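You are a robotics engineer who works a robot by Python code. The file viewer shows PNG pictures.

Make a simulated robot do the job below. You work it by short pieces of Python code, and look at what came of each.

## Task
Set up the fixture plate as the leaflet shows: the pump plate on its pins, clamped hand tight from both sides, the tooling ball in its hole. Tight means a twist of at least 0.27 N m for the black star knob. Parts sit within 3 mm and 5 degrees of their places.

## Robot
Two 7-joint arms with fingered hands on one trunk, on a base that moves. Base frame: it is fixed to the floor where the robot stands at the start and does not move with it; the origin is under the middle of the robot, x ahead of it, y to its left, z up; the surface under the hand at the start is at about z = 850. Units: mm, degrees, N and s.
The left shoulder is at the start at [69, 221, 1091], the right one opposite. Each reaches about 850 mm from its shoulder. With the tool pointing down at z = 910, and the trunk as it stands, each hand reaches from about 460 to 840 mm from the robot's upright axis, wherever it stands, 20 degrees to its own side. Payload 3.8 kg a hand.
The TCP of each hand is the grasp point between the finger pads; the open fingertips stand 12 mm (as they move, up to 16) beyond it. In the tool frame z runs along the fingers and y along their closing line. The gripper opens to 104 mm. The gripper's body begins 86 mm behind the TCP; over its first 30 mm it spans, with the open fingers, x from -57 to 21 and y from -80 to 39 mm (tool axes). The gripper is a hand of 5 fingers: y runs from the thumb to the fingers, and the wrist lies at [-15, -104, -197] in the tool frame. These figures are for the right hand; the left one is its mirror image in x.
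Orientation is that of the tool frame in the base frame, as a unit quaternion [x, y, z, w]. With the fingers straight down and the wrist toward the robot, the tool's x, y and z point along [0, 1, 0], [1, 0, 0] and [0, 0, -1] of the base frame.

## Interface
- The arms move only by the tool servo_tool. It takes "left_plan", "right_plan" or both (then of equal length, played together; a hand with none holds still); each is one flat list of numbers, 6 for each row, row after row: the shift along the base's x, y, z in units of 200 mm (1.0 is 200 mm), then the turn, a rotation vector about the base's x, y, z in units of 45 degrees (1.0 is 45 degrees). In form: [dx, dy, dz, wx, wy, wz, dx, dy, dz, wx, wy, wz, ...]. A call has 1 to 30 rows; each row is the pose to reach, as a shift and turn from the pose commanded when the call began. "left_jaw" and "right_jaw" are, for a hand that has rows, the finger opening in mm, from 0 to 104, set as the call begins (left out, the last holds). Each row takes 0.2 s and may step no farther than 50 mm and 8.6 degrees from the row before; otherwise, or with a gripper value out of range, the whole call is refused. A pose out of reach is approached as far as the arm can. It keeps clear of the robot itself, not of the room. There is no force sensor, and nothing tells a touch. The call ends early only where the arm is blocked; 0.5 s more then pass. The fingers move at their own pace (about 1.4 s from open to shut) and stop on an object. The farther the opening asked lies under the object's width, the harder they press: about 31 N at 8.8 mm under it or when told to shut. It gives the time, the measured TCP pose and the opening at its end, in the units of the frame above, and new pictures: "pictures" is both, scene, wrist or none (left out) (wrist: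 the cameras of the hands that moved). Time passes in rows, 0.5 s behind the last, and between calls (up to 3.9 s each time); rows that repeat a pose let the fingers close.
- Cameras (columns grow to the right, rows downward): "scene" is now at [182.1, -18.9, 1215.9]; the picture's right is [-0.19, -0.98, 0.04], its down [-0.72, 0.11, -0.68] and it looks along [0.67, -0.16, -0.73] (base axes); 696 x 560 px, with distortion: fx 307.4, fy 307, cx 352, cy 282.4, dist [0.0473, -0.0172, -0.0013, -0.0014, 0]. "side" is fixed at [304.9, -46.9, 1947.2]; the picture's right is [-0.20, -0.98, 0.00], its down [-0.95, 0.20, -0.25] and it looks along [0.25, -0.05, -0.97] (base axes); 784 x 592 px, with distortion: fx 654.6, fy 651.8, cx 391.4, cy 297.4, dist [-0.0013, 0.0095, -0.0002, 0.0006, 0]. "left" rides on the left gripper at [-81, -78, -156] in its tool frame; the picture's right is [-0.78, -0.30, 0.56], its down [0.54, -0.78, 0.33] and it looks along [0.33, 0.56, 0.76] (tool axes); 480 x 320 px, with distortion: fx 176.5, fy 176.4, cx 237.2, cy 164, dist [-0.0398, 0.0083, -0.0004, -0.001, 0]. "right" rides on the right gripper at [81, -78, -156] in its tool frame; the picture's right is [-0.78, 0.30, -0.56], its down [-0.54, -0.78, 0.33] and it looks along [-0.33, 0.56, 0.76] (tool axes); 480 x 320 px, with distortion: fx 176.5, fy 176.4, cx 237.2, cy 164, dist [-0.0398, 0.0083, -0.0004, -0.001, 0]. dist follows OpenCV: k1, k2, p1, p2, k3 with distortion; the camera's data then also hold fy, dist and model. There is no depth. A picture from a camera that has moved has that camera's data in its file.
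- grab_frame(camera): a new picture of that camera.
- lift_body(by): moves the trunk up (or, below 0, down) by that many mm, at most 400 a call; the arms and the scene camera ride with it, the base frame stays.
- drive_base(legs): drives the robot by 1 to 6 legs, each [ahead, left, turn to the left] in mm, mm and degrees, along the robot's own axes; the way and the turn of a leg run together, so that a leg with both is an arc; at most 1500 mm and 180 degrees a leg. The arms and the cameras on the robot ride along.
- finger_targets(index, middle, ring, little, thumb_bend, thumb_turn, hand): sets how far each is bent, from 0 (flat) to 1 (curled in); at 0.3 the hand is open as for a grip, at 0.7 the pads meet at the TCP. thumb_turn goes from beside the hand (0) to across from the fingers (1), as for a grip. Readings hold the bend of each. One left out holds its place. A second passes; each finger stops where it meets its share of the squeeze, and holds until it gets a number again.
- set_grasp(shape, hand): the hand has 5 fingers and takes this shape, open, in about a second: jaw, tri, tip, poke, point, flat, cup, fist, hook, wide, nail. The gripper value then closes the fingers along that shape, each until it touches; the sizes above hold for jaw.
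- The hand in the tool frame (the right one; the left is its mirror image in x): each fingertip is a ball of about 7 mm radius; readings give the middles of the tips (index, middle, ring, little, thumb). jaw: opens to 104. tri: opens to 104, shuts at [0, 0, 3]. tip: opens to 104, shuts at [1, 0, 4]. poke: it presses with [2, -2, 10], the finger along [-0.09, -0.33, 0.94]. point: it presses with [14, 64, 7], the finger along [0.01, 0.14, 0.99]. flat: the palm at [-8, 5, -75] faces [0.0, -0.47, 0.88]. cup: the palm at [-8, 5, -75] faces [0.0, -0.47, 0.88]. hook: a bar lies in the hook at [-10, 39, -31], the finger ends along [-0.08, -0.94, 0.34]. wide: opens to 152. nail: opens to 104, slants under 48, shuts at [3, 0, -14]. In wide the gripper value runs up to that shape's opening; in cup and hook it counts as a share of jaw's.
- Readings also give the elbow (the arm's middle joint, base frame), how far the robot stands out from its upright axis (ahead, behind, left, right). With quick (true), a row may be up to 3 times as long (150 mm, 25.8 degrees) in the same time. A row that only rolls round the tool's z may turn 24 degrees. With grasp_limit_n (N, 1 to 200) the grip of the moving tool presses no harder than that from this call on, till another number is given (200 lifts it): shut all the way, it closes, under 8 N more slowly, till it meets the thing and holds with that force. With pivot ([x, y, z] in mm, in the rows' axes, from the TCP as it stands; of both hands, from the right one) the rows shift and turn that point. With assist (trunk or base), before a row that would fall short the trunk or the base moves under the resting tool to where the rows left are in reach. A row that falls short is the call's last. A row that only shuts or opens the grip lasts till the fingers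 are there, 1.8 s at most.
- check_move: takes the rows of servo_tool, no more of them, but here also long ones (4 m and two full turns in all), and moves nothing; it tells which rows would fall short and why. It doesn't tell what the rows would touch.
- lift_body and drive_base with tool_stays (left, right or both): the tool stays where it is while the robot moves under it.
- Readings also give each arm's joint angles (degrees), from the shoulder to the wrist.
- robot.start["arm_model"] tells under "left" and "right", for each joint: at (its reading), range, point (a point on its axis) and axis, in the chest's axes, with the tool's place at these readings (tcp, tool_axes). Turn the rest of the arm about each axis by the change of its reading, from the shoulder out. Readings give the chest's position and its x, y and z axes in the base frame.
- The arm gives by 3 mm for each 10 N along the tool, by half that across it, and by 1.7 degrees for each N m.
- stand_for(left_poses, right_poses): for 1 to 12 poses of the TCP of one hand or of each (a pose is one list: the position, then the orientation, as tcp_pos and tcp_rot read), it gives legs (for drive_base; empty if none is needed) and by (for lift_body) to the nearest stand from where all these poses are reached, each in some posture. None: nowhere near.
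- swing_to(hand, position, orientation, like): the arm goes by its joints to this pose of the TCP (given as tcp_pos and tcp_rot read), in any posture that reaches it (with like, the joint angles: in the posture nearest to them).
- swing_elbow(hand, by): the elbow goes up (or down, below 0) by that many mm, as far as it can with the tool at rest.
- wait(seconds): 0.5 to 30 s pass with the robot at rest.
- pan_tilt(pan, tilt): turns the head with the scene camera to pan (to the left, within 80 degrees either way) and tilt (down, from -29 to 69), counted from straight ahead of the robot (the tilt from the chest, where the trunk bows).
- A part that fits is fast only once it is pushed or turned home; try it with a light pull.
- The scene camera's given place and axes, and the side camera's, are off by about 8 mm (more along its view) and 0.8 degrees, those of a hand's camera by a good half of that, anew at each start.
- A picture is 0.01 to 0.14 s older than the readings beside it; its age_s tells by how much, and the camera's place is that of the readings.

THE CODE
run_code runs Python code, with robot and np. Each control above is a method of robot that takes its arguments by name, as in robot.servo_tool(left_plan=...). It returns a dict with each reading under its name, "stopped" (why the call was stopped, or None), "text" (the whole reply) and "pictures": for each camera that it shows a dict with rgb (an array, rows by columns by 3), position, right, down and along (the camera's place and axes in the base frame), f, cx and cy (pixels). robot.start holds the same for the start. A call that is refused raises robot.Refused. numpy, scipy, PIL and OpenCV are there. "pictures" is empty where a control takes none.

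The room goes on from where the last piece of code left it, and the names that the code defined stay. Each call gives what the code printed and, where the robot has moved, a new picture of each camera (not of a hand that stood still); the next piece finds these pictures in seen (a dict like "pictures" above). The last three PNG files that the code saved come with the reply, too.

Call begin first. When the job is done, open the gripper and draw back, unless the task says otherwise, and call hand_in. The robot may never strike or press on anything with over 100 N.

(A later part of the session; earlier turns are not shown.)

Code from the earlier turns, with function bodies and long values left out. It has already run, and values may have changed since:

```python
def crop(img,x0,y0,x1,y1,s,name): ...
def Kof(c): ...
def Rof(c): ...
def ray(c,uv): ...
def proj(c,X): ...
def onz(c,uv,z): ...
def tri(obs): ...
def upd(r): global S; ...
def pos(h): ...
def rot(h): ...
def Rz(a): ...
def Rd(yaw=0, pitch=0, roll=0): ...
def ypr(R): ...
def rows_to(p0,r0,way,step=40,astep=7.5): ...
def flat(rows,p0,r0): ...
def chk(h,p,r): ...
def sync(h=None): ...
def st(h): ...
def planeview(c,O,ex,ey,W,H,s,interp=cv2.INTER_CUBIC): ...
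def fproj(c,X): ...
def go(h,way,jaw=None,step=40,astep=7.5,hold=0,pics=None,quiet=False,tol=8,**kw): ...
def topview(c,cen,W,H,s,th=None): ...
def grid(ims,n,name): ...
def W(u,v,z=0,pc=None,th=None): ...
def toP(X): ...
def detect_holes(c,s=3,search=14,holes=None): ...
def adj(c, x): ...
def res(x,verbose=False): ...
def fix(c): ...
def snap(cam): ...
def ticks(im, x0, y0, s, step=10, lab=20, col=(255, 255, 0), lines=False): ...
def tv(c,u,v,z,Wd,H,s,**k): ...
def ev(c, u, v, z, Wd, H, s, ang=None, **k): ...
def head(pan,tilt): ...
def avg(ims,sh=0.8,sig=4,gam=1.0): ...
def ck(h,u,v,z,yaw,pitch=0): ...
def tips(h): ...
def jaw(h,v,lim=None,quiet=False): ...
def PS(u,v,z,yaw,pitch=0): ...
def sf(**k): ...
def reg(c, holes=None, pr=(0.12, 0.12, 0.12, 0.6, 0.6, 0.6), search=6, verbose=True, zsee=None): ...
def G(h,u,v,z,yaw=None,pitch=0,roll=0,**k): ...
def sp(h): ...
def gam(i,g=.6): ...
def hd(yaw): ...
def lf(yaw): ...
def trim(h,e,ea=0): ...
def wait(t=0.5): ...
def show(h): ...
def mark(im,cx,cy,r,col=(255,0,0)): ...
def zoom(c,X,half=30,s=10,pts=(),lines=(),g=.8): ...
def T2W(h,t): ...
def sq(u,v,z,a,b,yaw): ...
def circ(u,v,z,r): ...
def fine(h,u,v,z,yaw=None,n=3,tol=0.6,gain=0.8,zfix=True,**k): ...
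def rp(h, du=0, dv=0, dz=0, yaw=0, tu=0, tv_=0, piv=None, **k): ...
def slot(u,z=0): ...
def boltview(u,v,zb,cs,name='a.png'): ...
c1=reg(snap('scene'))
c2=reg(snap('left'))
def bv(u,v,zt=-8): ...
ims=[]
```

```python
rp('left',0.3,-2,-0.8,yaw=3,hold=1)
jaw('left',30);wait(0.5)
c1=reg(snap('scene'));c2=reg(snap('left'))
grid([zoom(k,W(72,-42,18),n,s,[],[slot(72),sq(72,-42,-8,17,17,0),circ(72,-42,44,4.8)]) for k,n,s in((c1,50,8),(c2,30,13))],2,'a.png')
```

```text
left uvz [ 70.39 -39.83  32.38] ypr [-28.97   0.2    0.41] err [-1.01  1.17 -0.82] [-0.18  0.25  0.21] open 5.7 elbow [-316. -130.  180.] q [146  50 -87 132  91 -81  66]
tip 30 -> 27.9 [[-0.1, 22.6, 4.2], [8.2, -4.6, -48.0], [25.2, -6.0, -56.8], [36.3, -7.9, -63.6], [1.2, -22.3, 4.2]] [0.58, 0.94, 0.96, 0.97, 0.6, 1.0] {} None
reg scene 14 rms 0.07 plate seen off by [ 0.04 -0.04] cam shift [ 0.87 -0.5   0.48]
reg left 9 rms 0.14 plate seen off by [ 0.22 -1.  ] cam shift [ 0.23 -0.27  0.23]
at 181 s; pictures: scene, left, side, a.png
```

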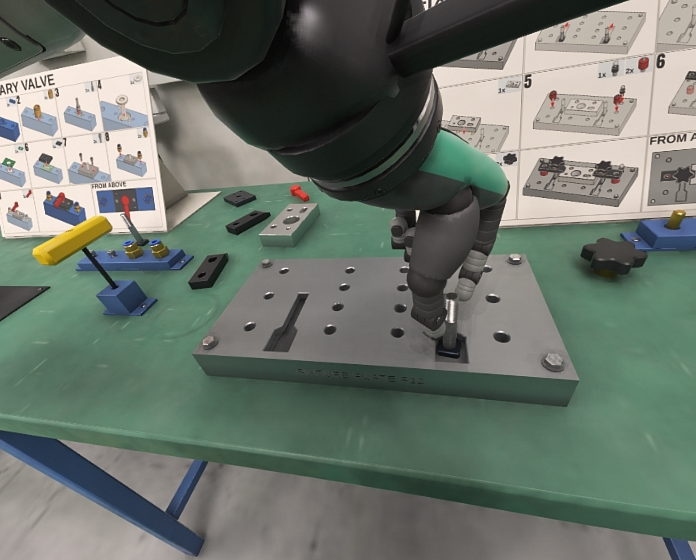

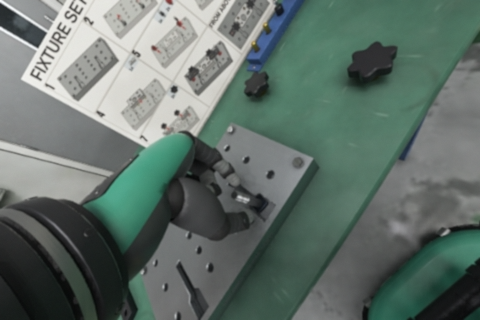

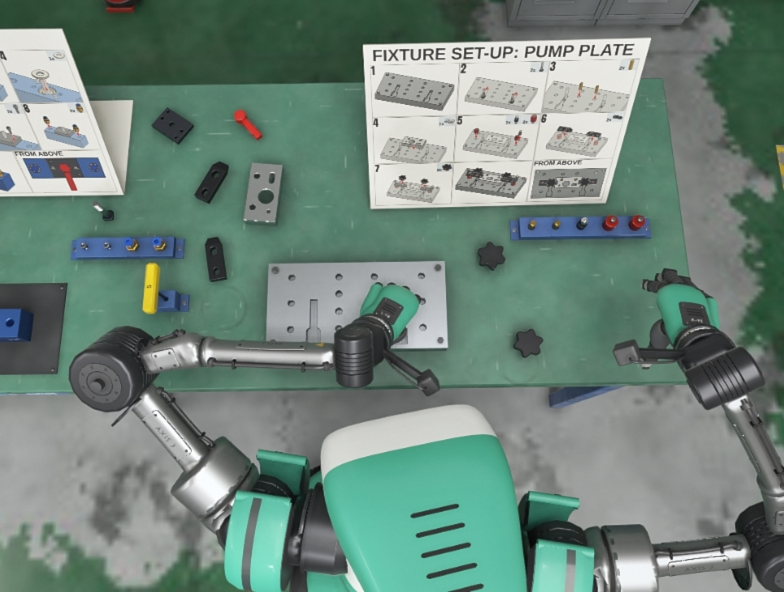

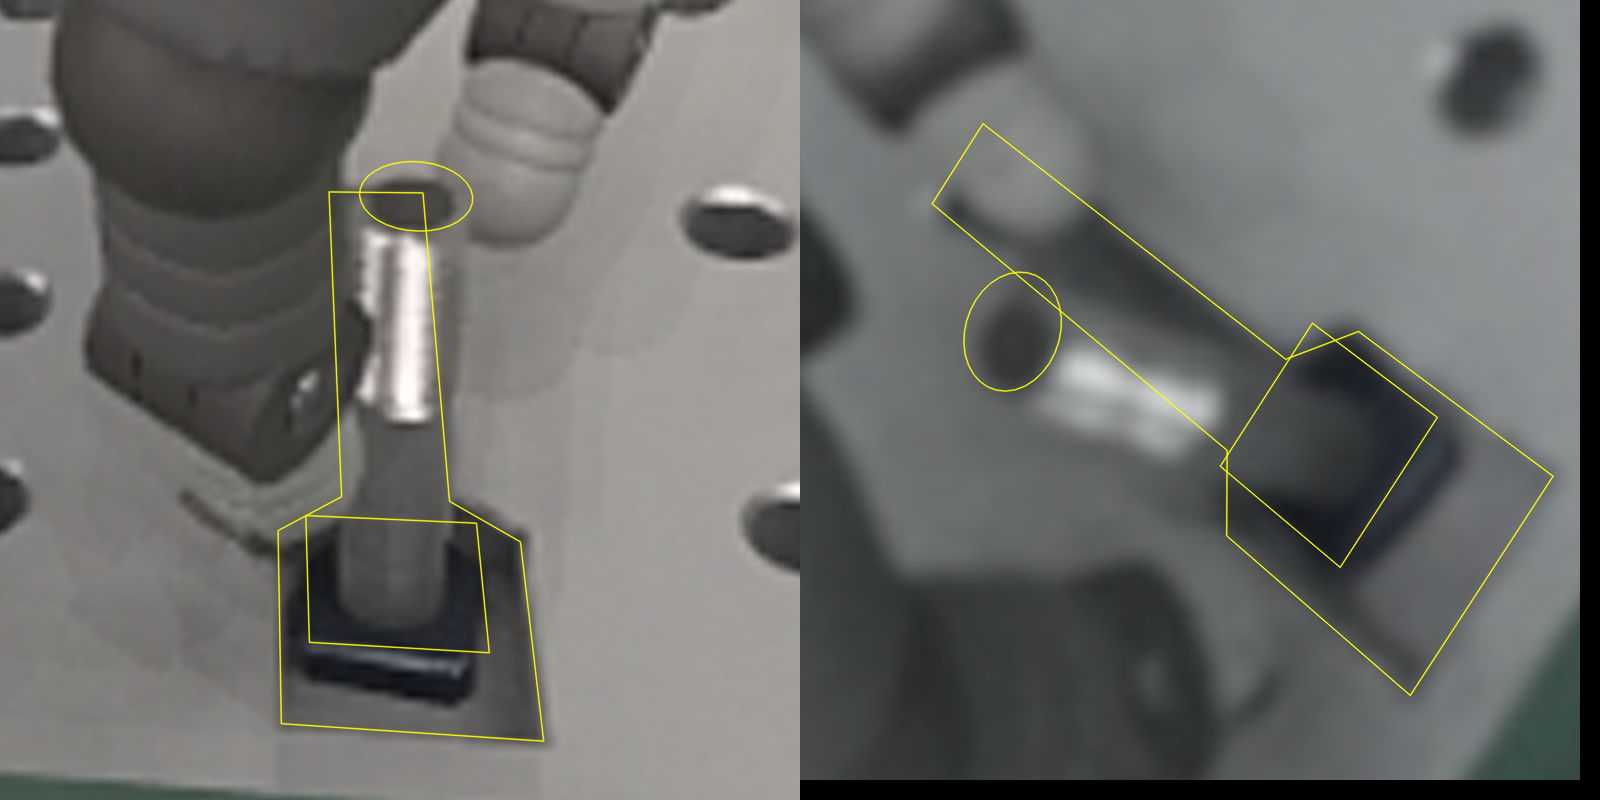

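```python
trim('left',[-0.7,-0.2,-0.2],-0.1)
b=np.array([71.4,-43]);p=b+0.8*lf(-32)
fine('left',*p,16,-32,step=8)
ims=[bv(*b,-8.7)]
jaw('left',0,lim=6);jaw('left',0,lim=12);ims.append(bv(*b,-8.7))
rp('left',0.5,0,0.8,yaw=7,hold=1);show('left');ims.append(bv(72,-43,-8))
grid([a for a,b in ims]+[b for a,b in ims],3,'a.png')
```

```text
left uvz [ 71.49 -41.87  15.58] ypr [-32.     0.08   0.47] err [ 0.77  0.71 -0.42] [0.   0.08 0.47] open 27.9 elbow [-323. -128.  170.] q [144  52 -88 134  89 -78  64]
left uvz [ 70.45 -43.39  15.88] ypr [-32.     0.23   0.52] err [-0.27 -0.81 -0.12] [0.   0.23 0.52] open 27.9 elbow [-323. -130.  169.] q [147  52 -89 134  90 -77  64]
left uvz [ 70.55 -42.86  16.18] ypr [-32.     0.08   0.47] err [-0.17 -0.28  0.18] [0.   0.08 0.47] open 27.9 elbow [-322. -131.  173.] q [147  52 -89 134  90 -77  63]
tip 0 -> 3.7 [[-2.3, 9.7, 3.7], [7.6, -2.5, -52.4], [24.3, -7.7, -60.2], [36.2, -7.9, -66.6], [0.3, -10.2, 3.0]] [0.66, 0.97, 0.98, 1.0, 0.69, 1.0] {} None
tip 0 -> 4.3 [[-1.5, 10.2, 4.0], [8.0, -1.9, -58.0], [24.7, -6.5, -64.2], [35.5, -6.8, -70.0], [0.3, -8.3, 2.2]] [0.67, 1.0, 1.0, 1.0, 0.69, 1.0] {} None
left uvz [ 70.56 -42.35  18.38] ypr [-25.13   0.1    0.2 ] err [-0.66  0.23  1.58] [-0.13  0.1   0.2 ] open 4.3 elbow [-313. -126.  179.] q [148  50 -90 134  89 -81  72]
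    tip open 4.3 I [-1.5 10.2  4. ] M [  8.   -1.9 -58. ] T [ 0.3 -8.3  2.2] [0.67, 1.0, 1.0, 1.0, 0.69, 1.0]
at 186 s; pictures: scene, left, side, a.png
```

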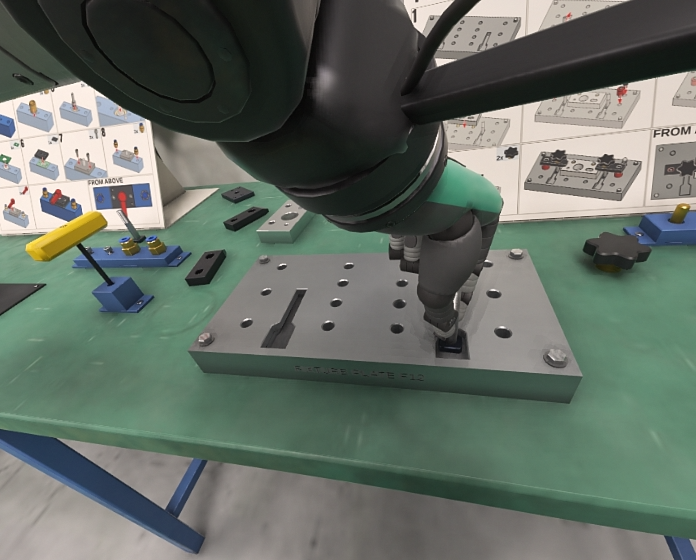

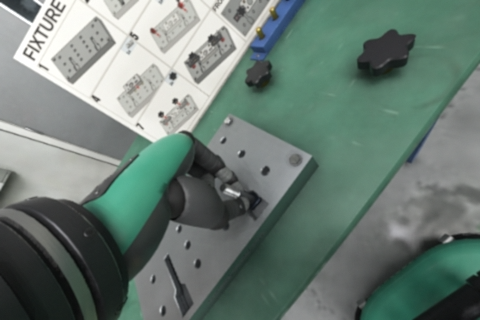

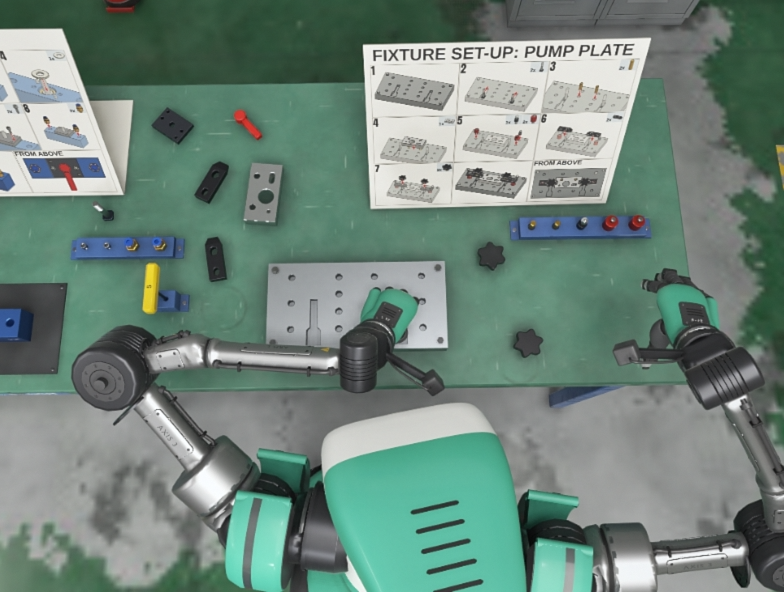

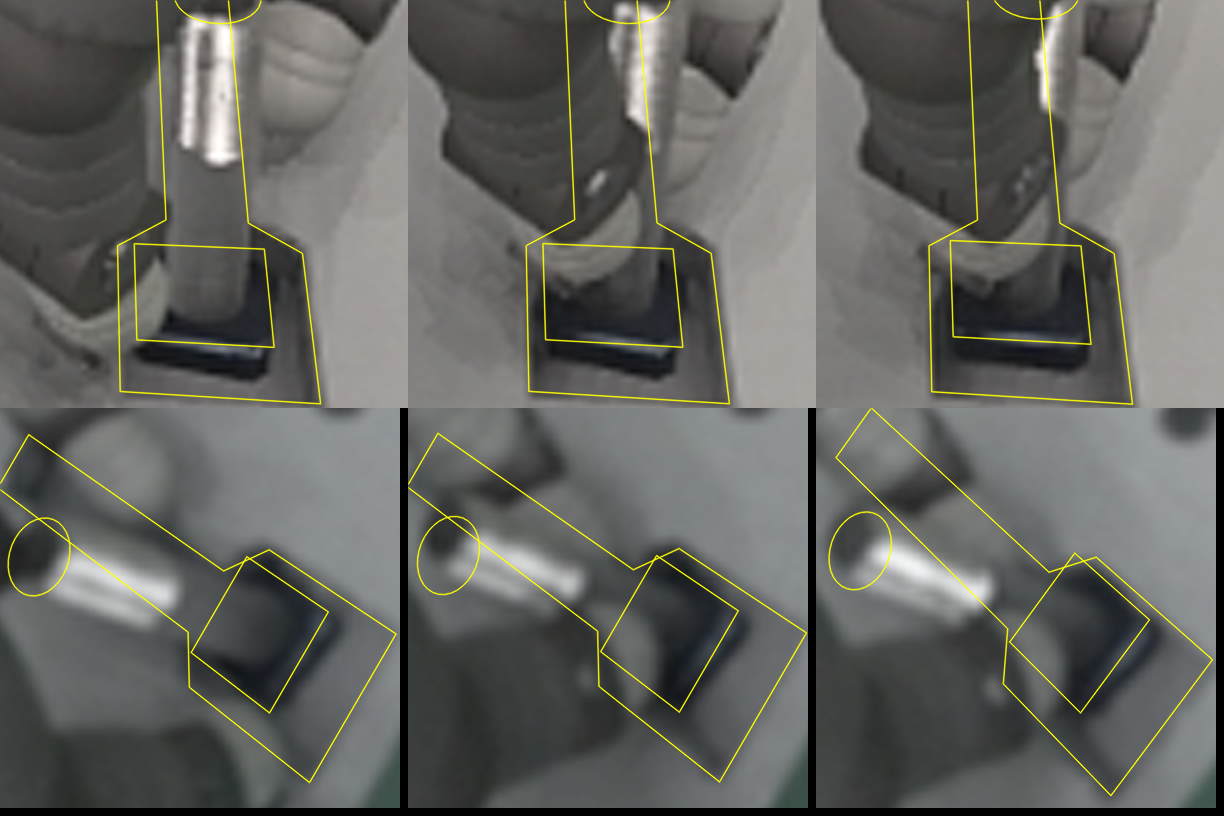

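```python
rp('left',-0.3,0,0,tu=1.5,tv_=2.5)
ims=[]
for i in range(3):
    rp('left',0,7,0,step=2.5,hold=1);show('left');ims.append(bv(72,-43+7*(i+1),-8))
grid([a for a,b in ims]+[b for a,b in ims],3,'a.png')
```

```text
left uvz [ 70.09 -43.66  17.78] ypr [-25.13   2.92  -0.08] err [-0.83 -1.08  0.98] [-0.13  0.02  0.22] open 4.3 elbow [-319. -131.  176.] q [148  51 -89 137  86 -80  74]
left uvz [ 70.36 -34.24  16.28] ypr [-25.14   2.82  -0.28] err [-0.56  1.33 -0.52] [-0.13 -0.08  0.02] open 4.3 elbow [-321. -129.  176.] q [147  51 -90 135  86 -80  72]
    tip open 4.3 I [-1.5 10.2  4. ] M [  8.   -1.9 -58. ] T [ 0.3 -8.3  2.2] [0.67, 1.0, 1.0, 1.0, 0.69, 1.0]
left uvz [ 70.33 -27.54  17.08] ypr [-25.14   2.82  -0.28] err [-0.59  1.04  0.28] [-0.13 -0.08  0.02] open 4.3 elbow [-321. -126.  172.] q [147  51 -90 135  85 -79  71]
    tip open 4.3 I [-1.5 10.2  4. ] M [  8.   -1.9 -58. ] T [ 0.3 -8.3  2.2] [0.67, 1.0, 1.0, 1.0, 0.69, 1.0]
left uvz [ 71.8  -20.75  17.08] ypr [-25.14   2.82  -0.28] err [0.88 0.83 0.28] [-0.13 -0.08  0.02] open 4.3 elbow [-320. -128.  171.] q [146  51 -90 134  85 -79  70]
    tip open 4.3 I [-1.5 10.2  4. ] M [  8.   -1.9 -58. ] T [ 0.3 -8.3  2.2] [0.67, 1.0, 1.0, 1.0, 0.69, 1.0]
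at 190 s; pictures: scene, left, side, a.png
```

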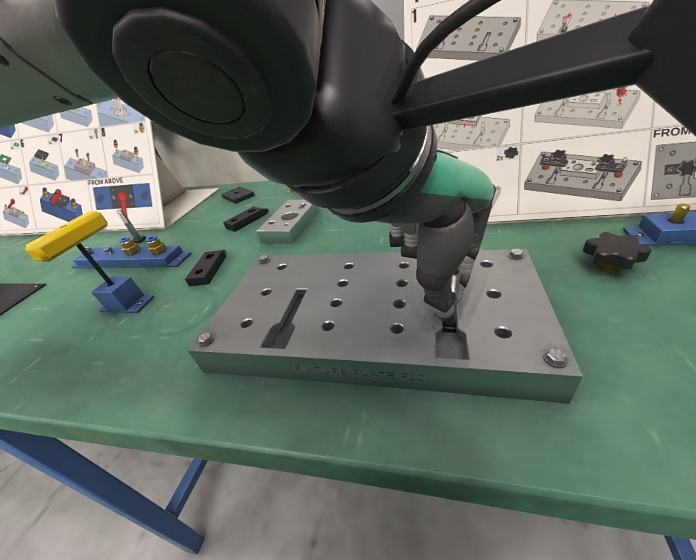

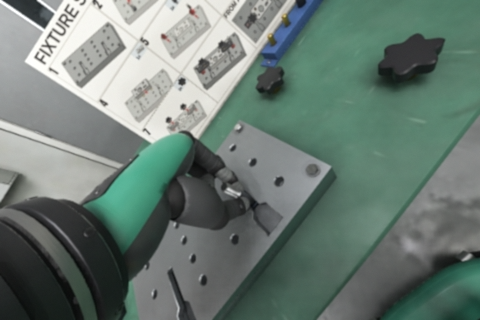

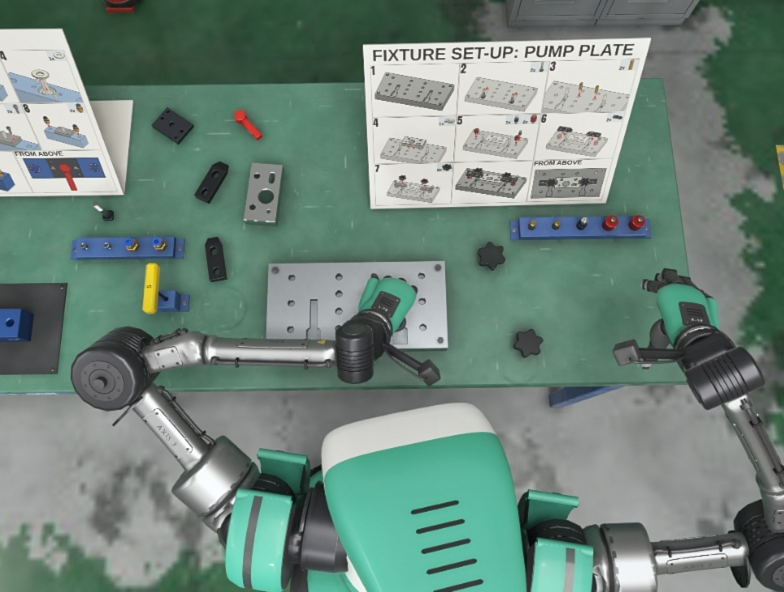

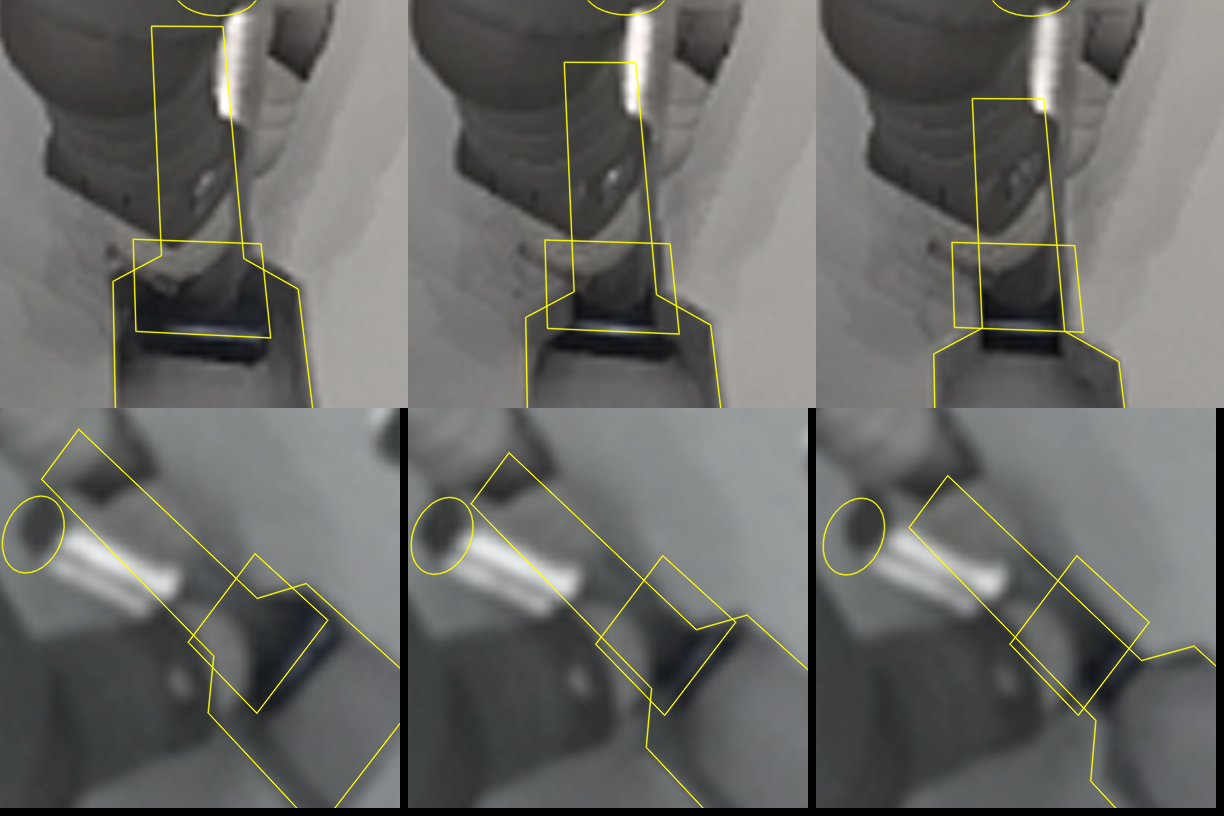

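```python
ims=[];v=-22
for dv in(12,11,3,1.5):
    v+=dv;rp('left',0,dv,0,step=2.5,hold=1);show('left');ims.append(bv(72,v,-8))
grid([a for a,b in ims]+[b for a,b in ims],4,'a.png')
```

```text
left uvz [70.08 -7.74 16.58] ypr [-25.14   2.82  -0.28] err [-0.84  1.83 -0.22] [-0.13 -0.08  0.02] open 4.6 elbow [-322. -127.  168.] q [145  51 -91 132  84 -78  69]
    tip open 4.6 I [-0.9  9.2  4. ] M [  8.   -1.9 -58. ] T [ 0.3 -8.3  2.2] [0.68, 1.0, 1.0, 1.0, 0.69, 1.0]
left uvz [71.34  2.36 16.38] ypr [-25.14   2.82  -0.28] err [ 0.42  0.94 -0.42] [-0.13 -0.08  0.02] open 4.7 elbow [-319. -123.  169.] q [144  51 -92 130  83 -77  67]
    tip open 4.7 I [-0.9  9.2  4. ] M [  8.   -1.9 -58. ] T [ 0.3 -8.3  2.2] [0.68, 1.0, 1.0, 1.0, 0.69, 1.0]
left uvz [70.94  5.03 16.98] ypr [-25.14   2.82  -0.28] err [0.02 0.61 0.18] [-0.13 -0.08  0.02] open 4.6 elbow [-318. -121.  167.] q [144  51 -92 130  83 -77  67]
    tip open 4.6 I [-0.9  9.2  4. ] M [  8.   -1.9 -58. ] T [ 0.3 -8.3  2.2] [0.68, 1.0, 1.0, 1.0, 0.69, 1.0]
left uvz [70.41  6.26 16.58] ypr [-25.24   2.82  -0.28] err [-0.51  0.33 -0.22] [-0.23 -0.08  0.02] open 4.6 elbow [-316. -125.  170.] q [144  51 -92 129  83 -77  67]
    tip open 4.6 I [-0.9  9.2  4. ] M [  8.   -1.9 -58. ] T [-1.2 -9.8  3.4] [0.68, 1.0, 1.0, 1.0, 0.69, 1.0]
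at 194 s; pictures: scene, left, side, a.png
```

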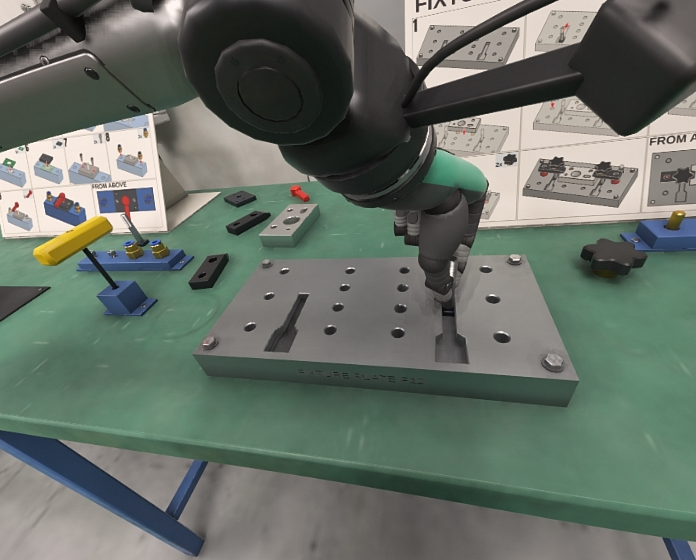

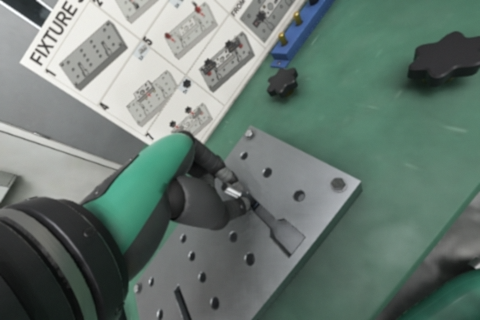

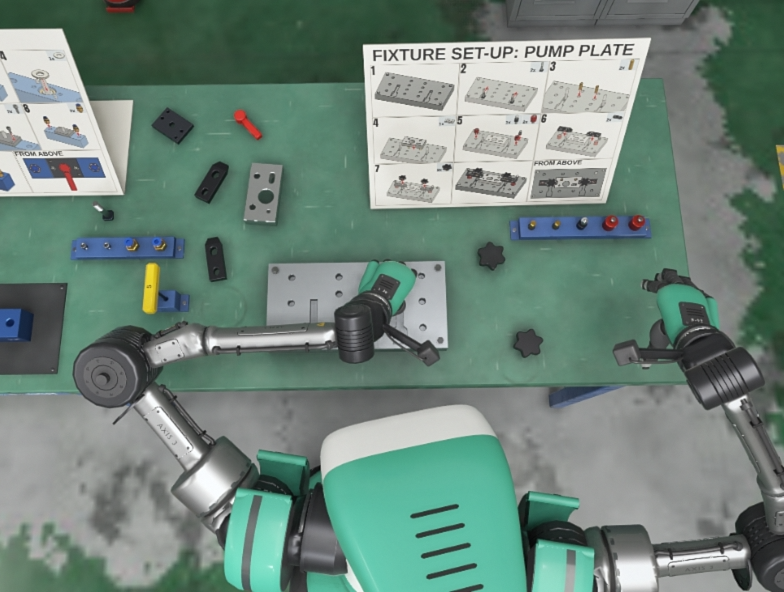

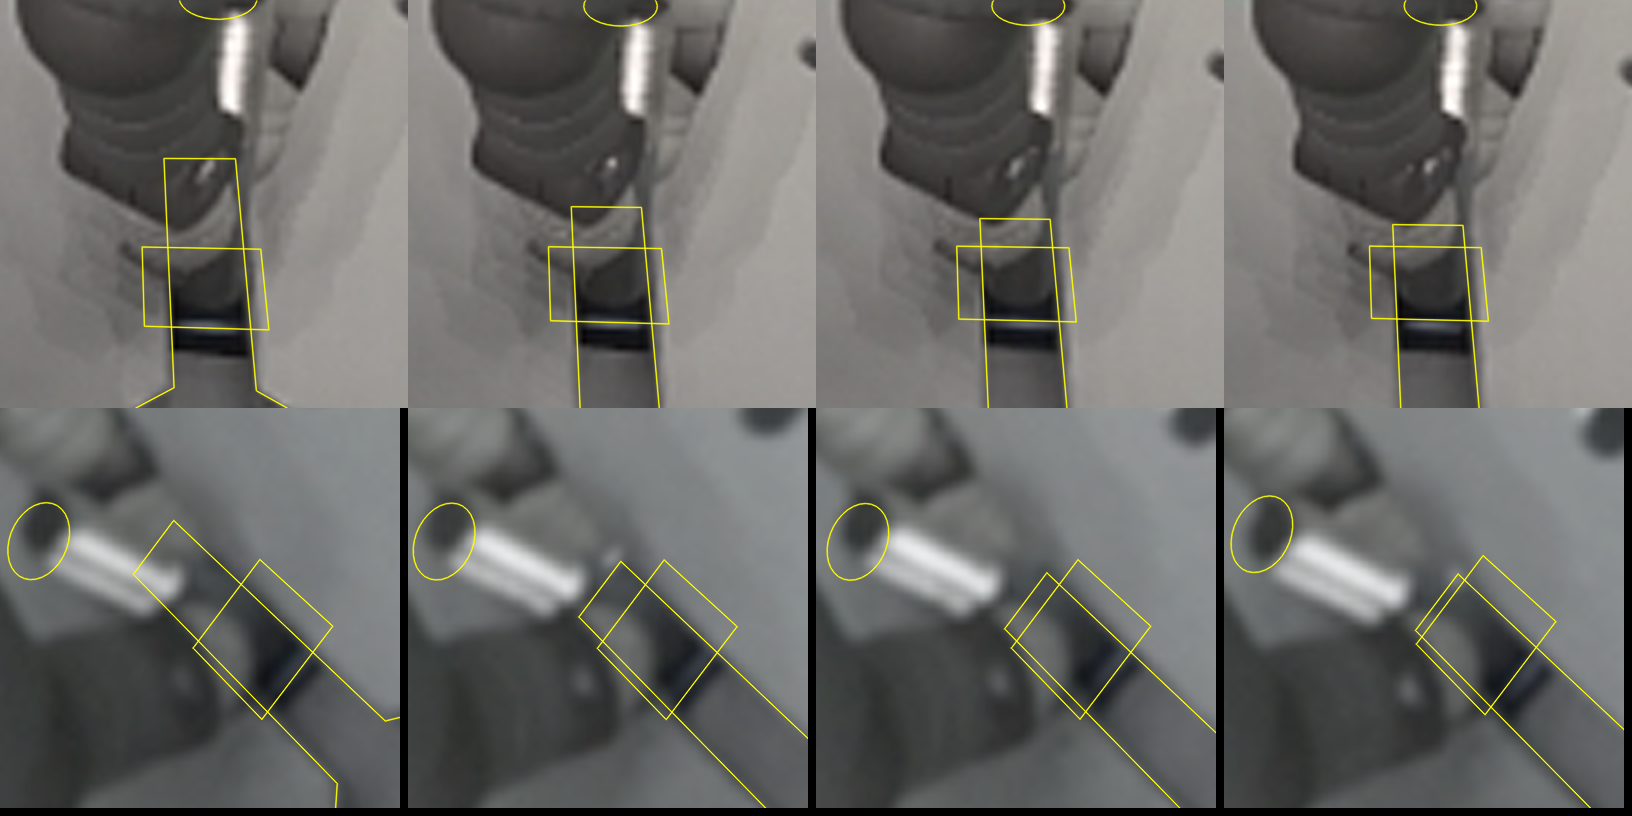

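```python
rp('left',0,-0.7,-0.8,hold=1)
jaw('left',30);wait(0.5)
rp('left',0,0,70,step=15)
G('left',20,10,100,-30)
c1=reg(snap('scene'));c2=reg(snap('left'))
grid([zoom(k,W(72,5,18),n,s,[],[slot(72),circ(72,5,0,4.8),circ(72,5,44,4.8)]) for k,n,s in((c1,40,9),(c2,24,15))],2,'a.png')
```

```text
left uvz [70.5   5.76 16.38] ypr [-25.24   2.87  -0.18] err [-0.42  0.54  0.38] [-0.23 -0.03  0.12] open 4.6 elbow [-319. -123.  170.] q [144  51 -92 130  82 -77  67]
tip 30 -> 28.5 [[0.4, 21.8, 3.9], [9.1, -4.2, -46.9], [24.8, -7.1, -55.5], [35.4, -8.3, -62.2], [0.0, -24.2, 3.3]] [0.58, 0.93, 0.95, 0.96, 0.59, 1.0] {} None
left uvz [70.73  5.6  87.68] ypr [-25.14   2.97  -0.23] err [-0.19  0.38  1.68] [-0.13  0.07  0.07] open 28.6 elbow [-307. -126.  193.] q [150  48 -87 121  92 -82  61]
left uvz [19.85 11.13 99.48] ypr [-29.85  -0.     0.  ] err [-0.15  1.13 -0.52] [0.15 0.   0.  ] open 28.6 elbow [-342. -149.  175.] q [148  56 -84 120  98 -84  47]
reg scene 14 rms 0.06 plate seen off by [0.15 0.08] cam shift [ 0.43 -0.02  0.24]
reg left 13 rms 0.12 plate seen off by [ 1.05 -0.44] cam shift [ 1.25  0.1  -1.18]
at 199 s; pictures: scene, left, side, a.png
```

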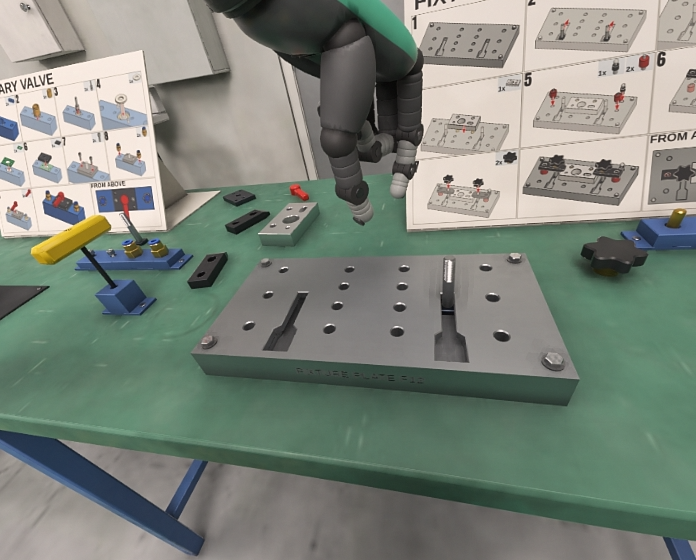

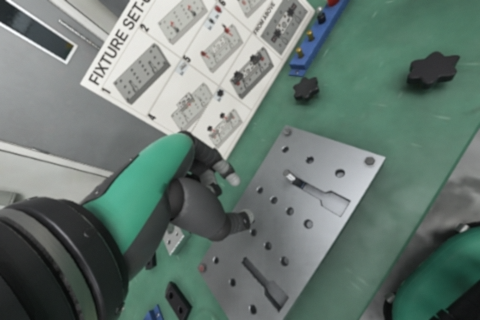

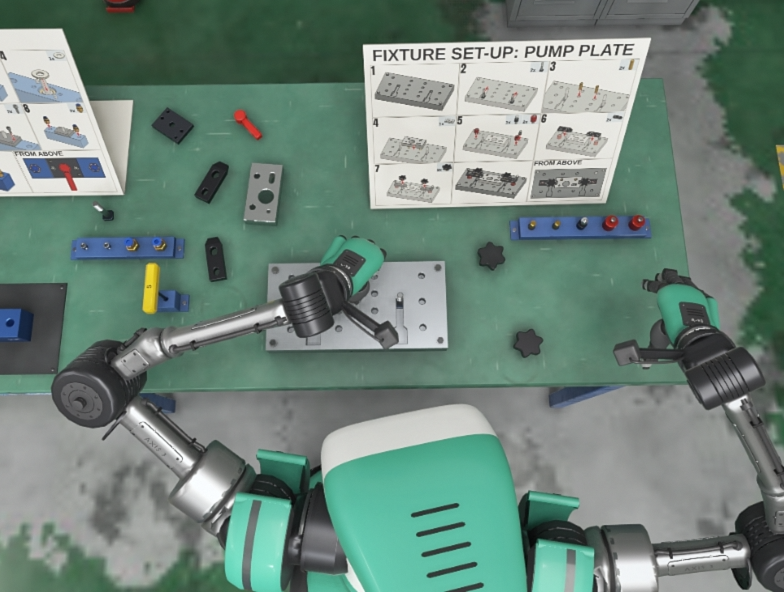

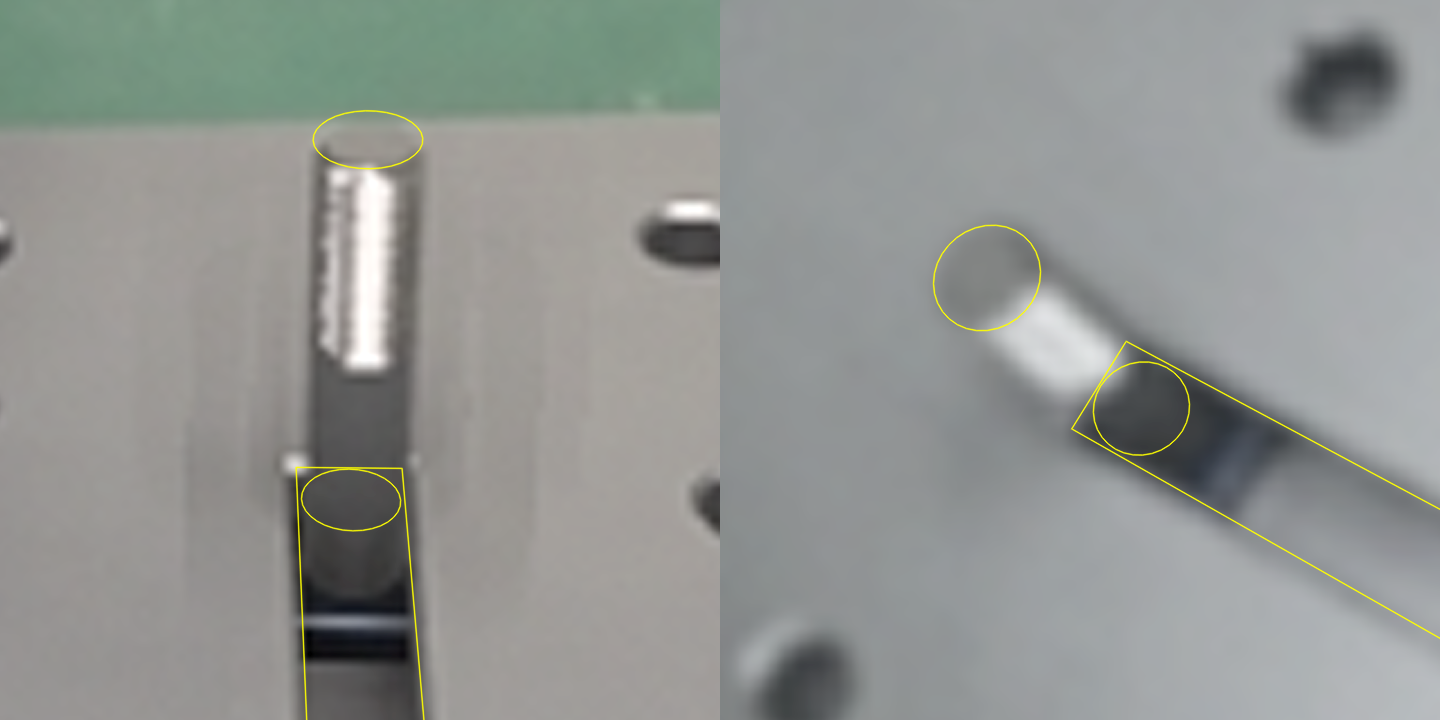

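```python
G('left',-100,100,140,-15,jaw=34)
G('left',-400,170,140,0)
G('left',-437,165,70,0,step=20)
cs=[snap('left'),head(45,10),snap('side')]
b=np.array([-438,177.])
grid([zoom(c,W(*b,-5),n,s,[],[sq(*b,-26.5,17,17,0),circ(*b,26,4.8)]) for c,n,s in zip(cs,(22,30,22),(12,9,12))],3,'a.png')
```

```text
left uvz [-100.16  100.46  139.58] ypr [-14.97  -0.29   0.18] err [-0.16  0.46 -0.42] [ 0.03 -0.29  0.18] open 32.0 elbow [-363. -167.  163.] q [150  62 -87 103  93 -91  36]
left uvz [-400.48  170.46  140.68] ypr [-0.01 -0.09  0.07] err [-0.48  0.46  0.68] [-0.01 -0.09  0.07] open 32.0 elbow [-391. -190.  134.] q [149  71 -86  64  83 -92   0]
left uvz [-437.9   164.36   71.48] ypr [-0.01 -0.01  0.16] err [-0.9  -0.64  1.48] [-0.01 -0.01  0.16] open 32.0 elbow [-412. -221.   99.] q [142  80 -86  70  84 -84  -2]
at 205 s; pictures: scene, left, side, a.png
```

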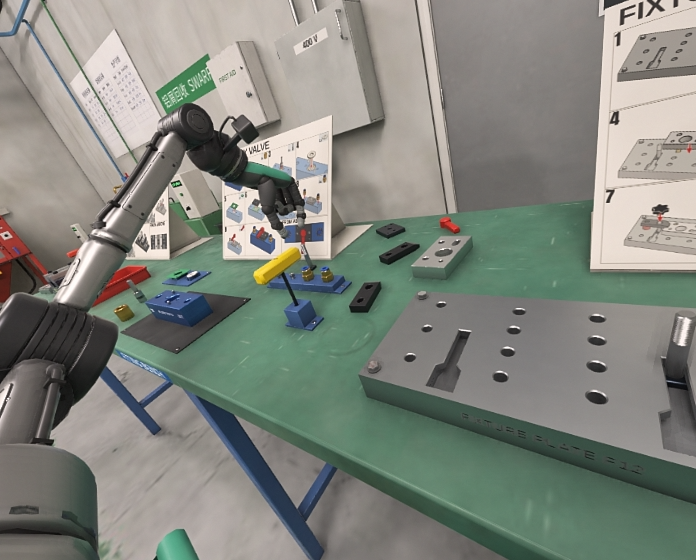

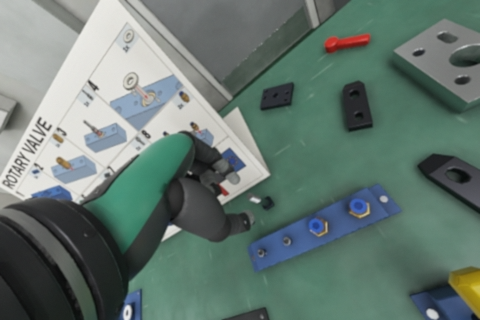

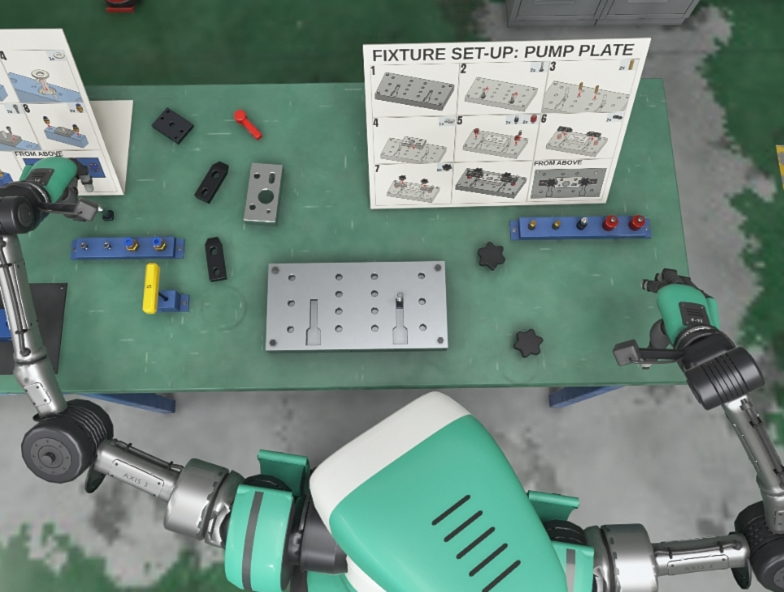

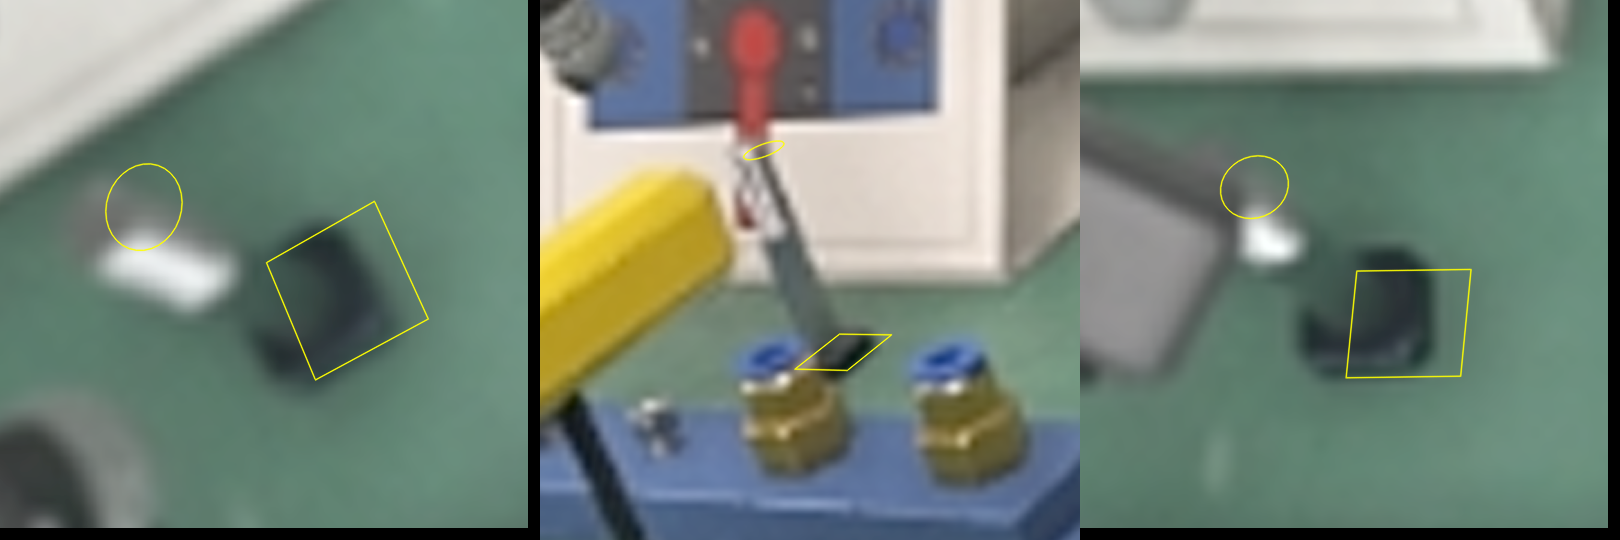

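```python
b=np.array([-443.5,178.5]);p=b+0.8*lf(-30)
G('left',*p,55,-30,step=15)
c0=snap('left')
fine('left',*p,-1,-30,step=10)
cs=[c0,snap('left'),snap('scene')]
pin=lambda h:(tips(h)[0]+tips(h)[4])/2
grid([zoom(c,W(*b,-2),n,s,[],[sq(*b,-26.5,17,17,3),circ(*b,26,4.8)]) for c,n,s in zip(cs,(22,26,30),(12,10,9))],3,'a.png')
```

```text
left uvz [-444.09  179.48   54.08] ypr [-30.1   -0.1    0.05] err [ 0.11  0.58 -0.92] [-0.1  -0.1   0.05] open 32.0 elbow [-388. -179.  119.] q [136  70 -83  46 101 -89 -43]
left uvz [-443.93  179.72   -1.32] ypr [-29.85  -0.06   0.15] err [ 0.27  0.82 -0.32] [ 0.15 -0.06  0.15] open 32.0 elbow [-402. -200.   93.] q [128  76 -83  54 105 -82 -42]
left uvz [-444.73  178.55    0.38] ypr [-29.85  -0.1    0.05] err [-0.53 -0.35  1.38] [ 0.15 -0.1   0.05] open 32.0 elbow [-398. -198.   96.] q [128  77 -83  54 105 -82 -42]
left uvz [-444.49  178.39   -1.12] ypr [-29.74  -0.06   0.15] err [-0.3  -0.51 -0.12] [ 0.26 -0.06  0.15] open 32.0 elbow [-402. -200.   93.] q [128  77 -83  54 105 -82 -42]
at 209 s; pictures: scene, left, side, a.png
```

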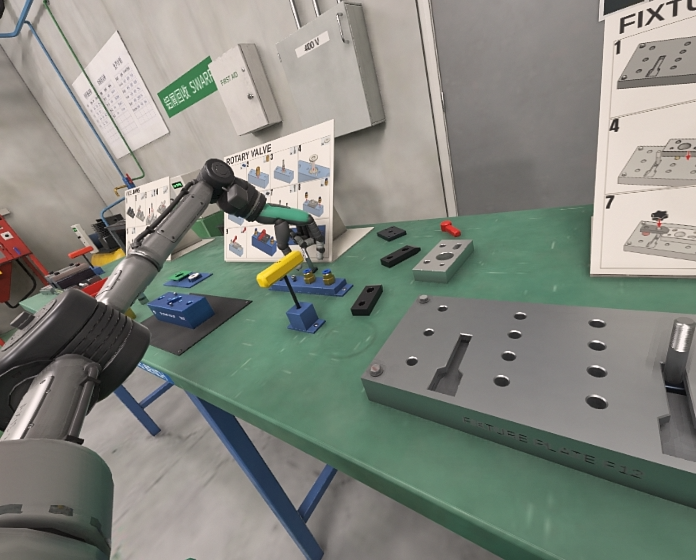

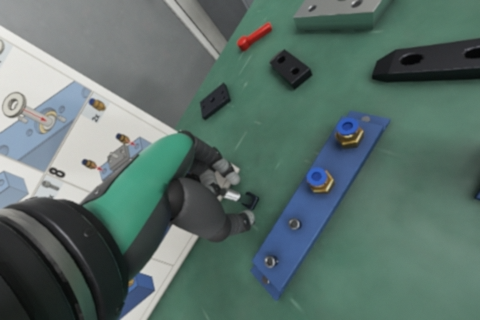

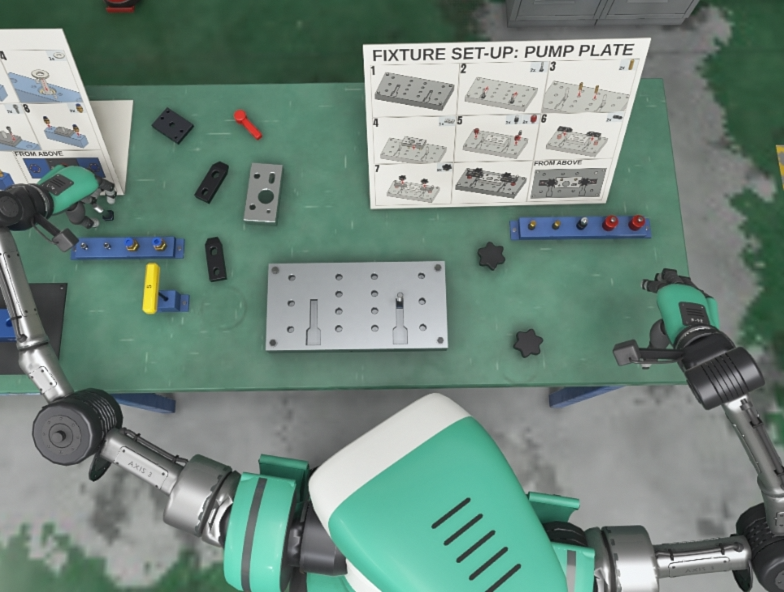

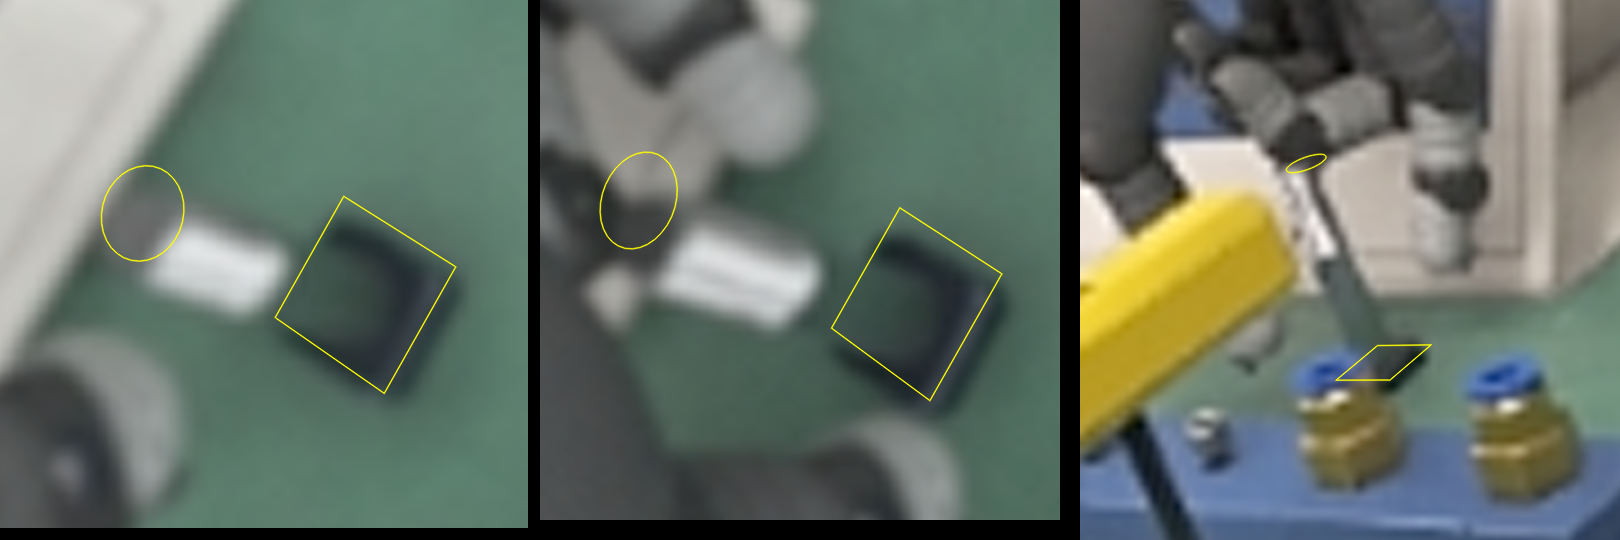

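```python
rp('left',0,-0.8,0,hold=1)
jaw('left',0,lim=6);jaw('left',0,lim=12)
c0=snap('left')
rp('left',0,0,12,step=4);show('left')
b=np.array([-443.7,177.5])
grid([zoom(c,W(*b,-2+dz),n,s,[],[sq(*b,-26.5+dz,17,17,3),circ(*b,26+dz,4.8)]) for c,n,s,dz in zip([c0,snap('left'),snap('scene')],(26,26,30),(10,10,9),(0,12,12))],3,'a.png')
```

```text
left uvz [-444.11  177.44   -2.12] ypr [-29.69  -0.1    0.05] err [ 0.08 -0.66 -1.12] [ 0.31 -0.1   0.05] open 32.0 elbow [-398. -203.   95.] q [128  77 -83  54 105 -82 -42]
tip 0 -> 3.7 [[-1.4, 7.7, 4.6], [9.2, -3.9, -51.6], [25.1, -7.5, -59.8], [36.2, -7.0, -65.1], [-0.4, -11.1, 3.2]] [0.67, 0.96, 0.98, 0.99, 0.67, 1.0] {} None
tip 0 -> 4.7 [[-1.0, 9.5, 3.6], [9.2, -2.7, -58.3], [25.3, -6.2, -64.8], [36.0, -5.9, -69.9], [-0.4, -11.1, 3.2]] [0.67, 1.0, 1.0, 1.0, 0.67, 1.0] {} None
left uvz [-444.11  177.95    9.68] ypr [-29.69  -0.1    0.05] err [ 0.09 -0.15 -1.32] [ 0.31 -0.1   0.05] open 4.7 elbow [-398. -198.   98.] q [129  76 -82  53 104 -83 -42]
    tip open 4.7 I [-1.   9.5  3.6] M [  9.2  -2.7 -58.3] T [ -0.4 -11.1   3.2] [0.67, 1.0, 1.0, 1.0, 0.67, 1.0]
at 213 s; pictures: scene, left, side, a.png
```

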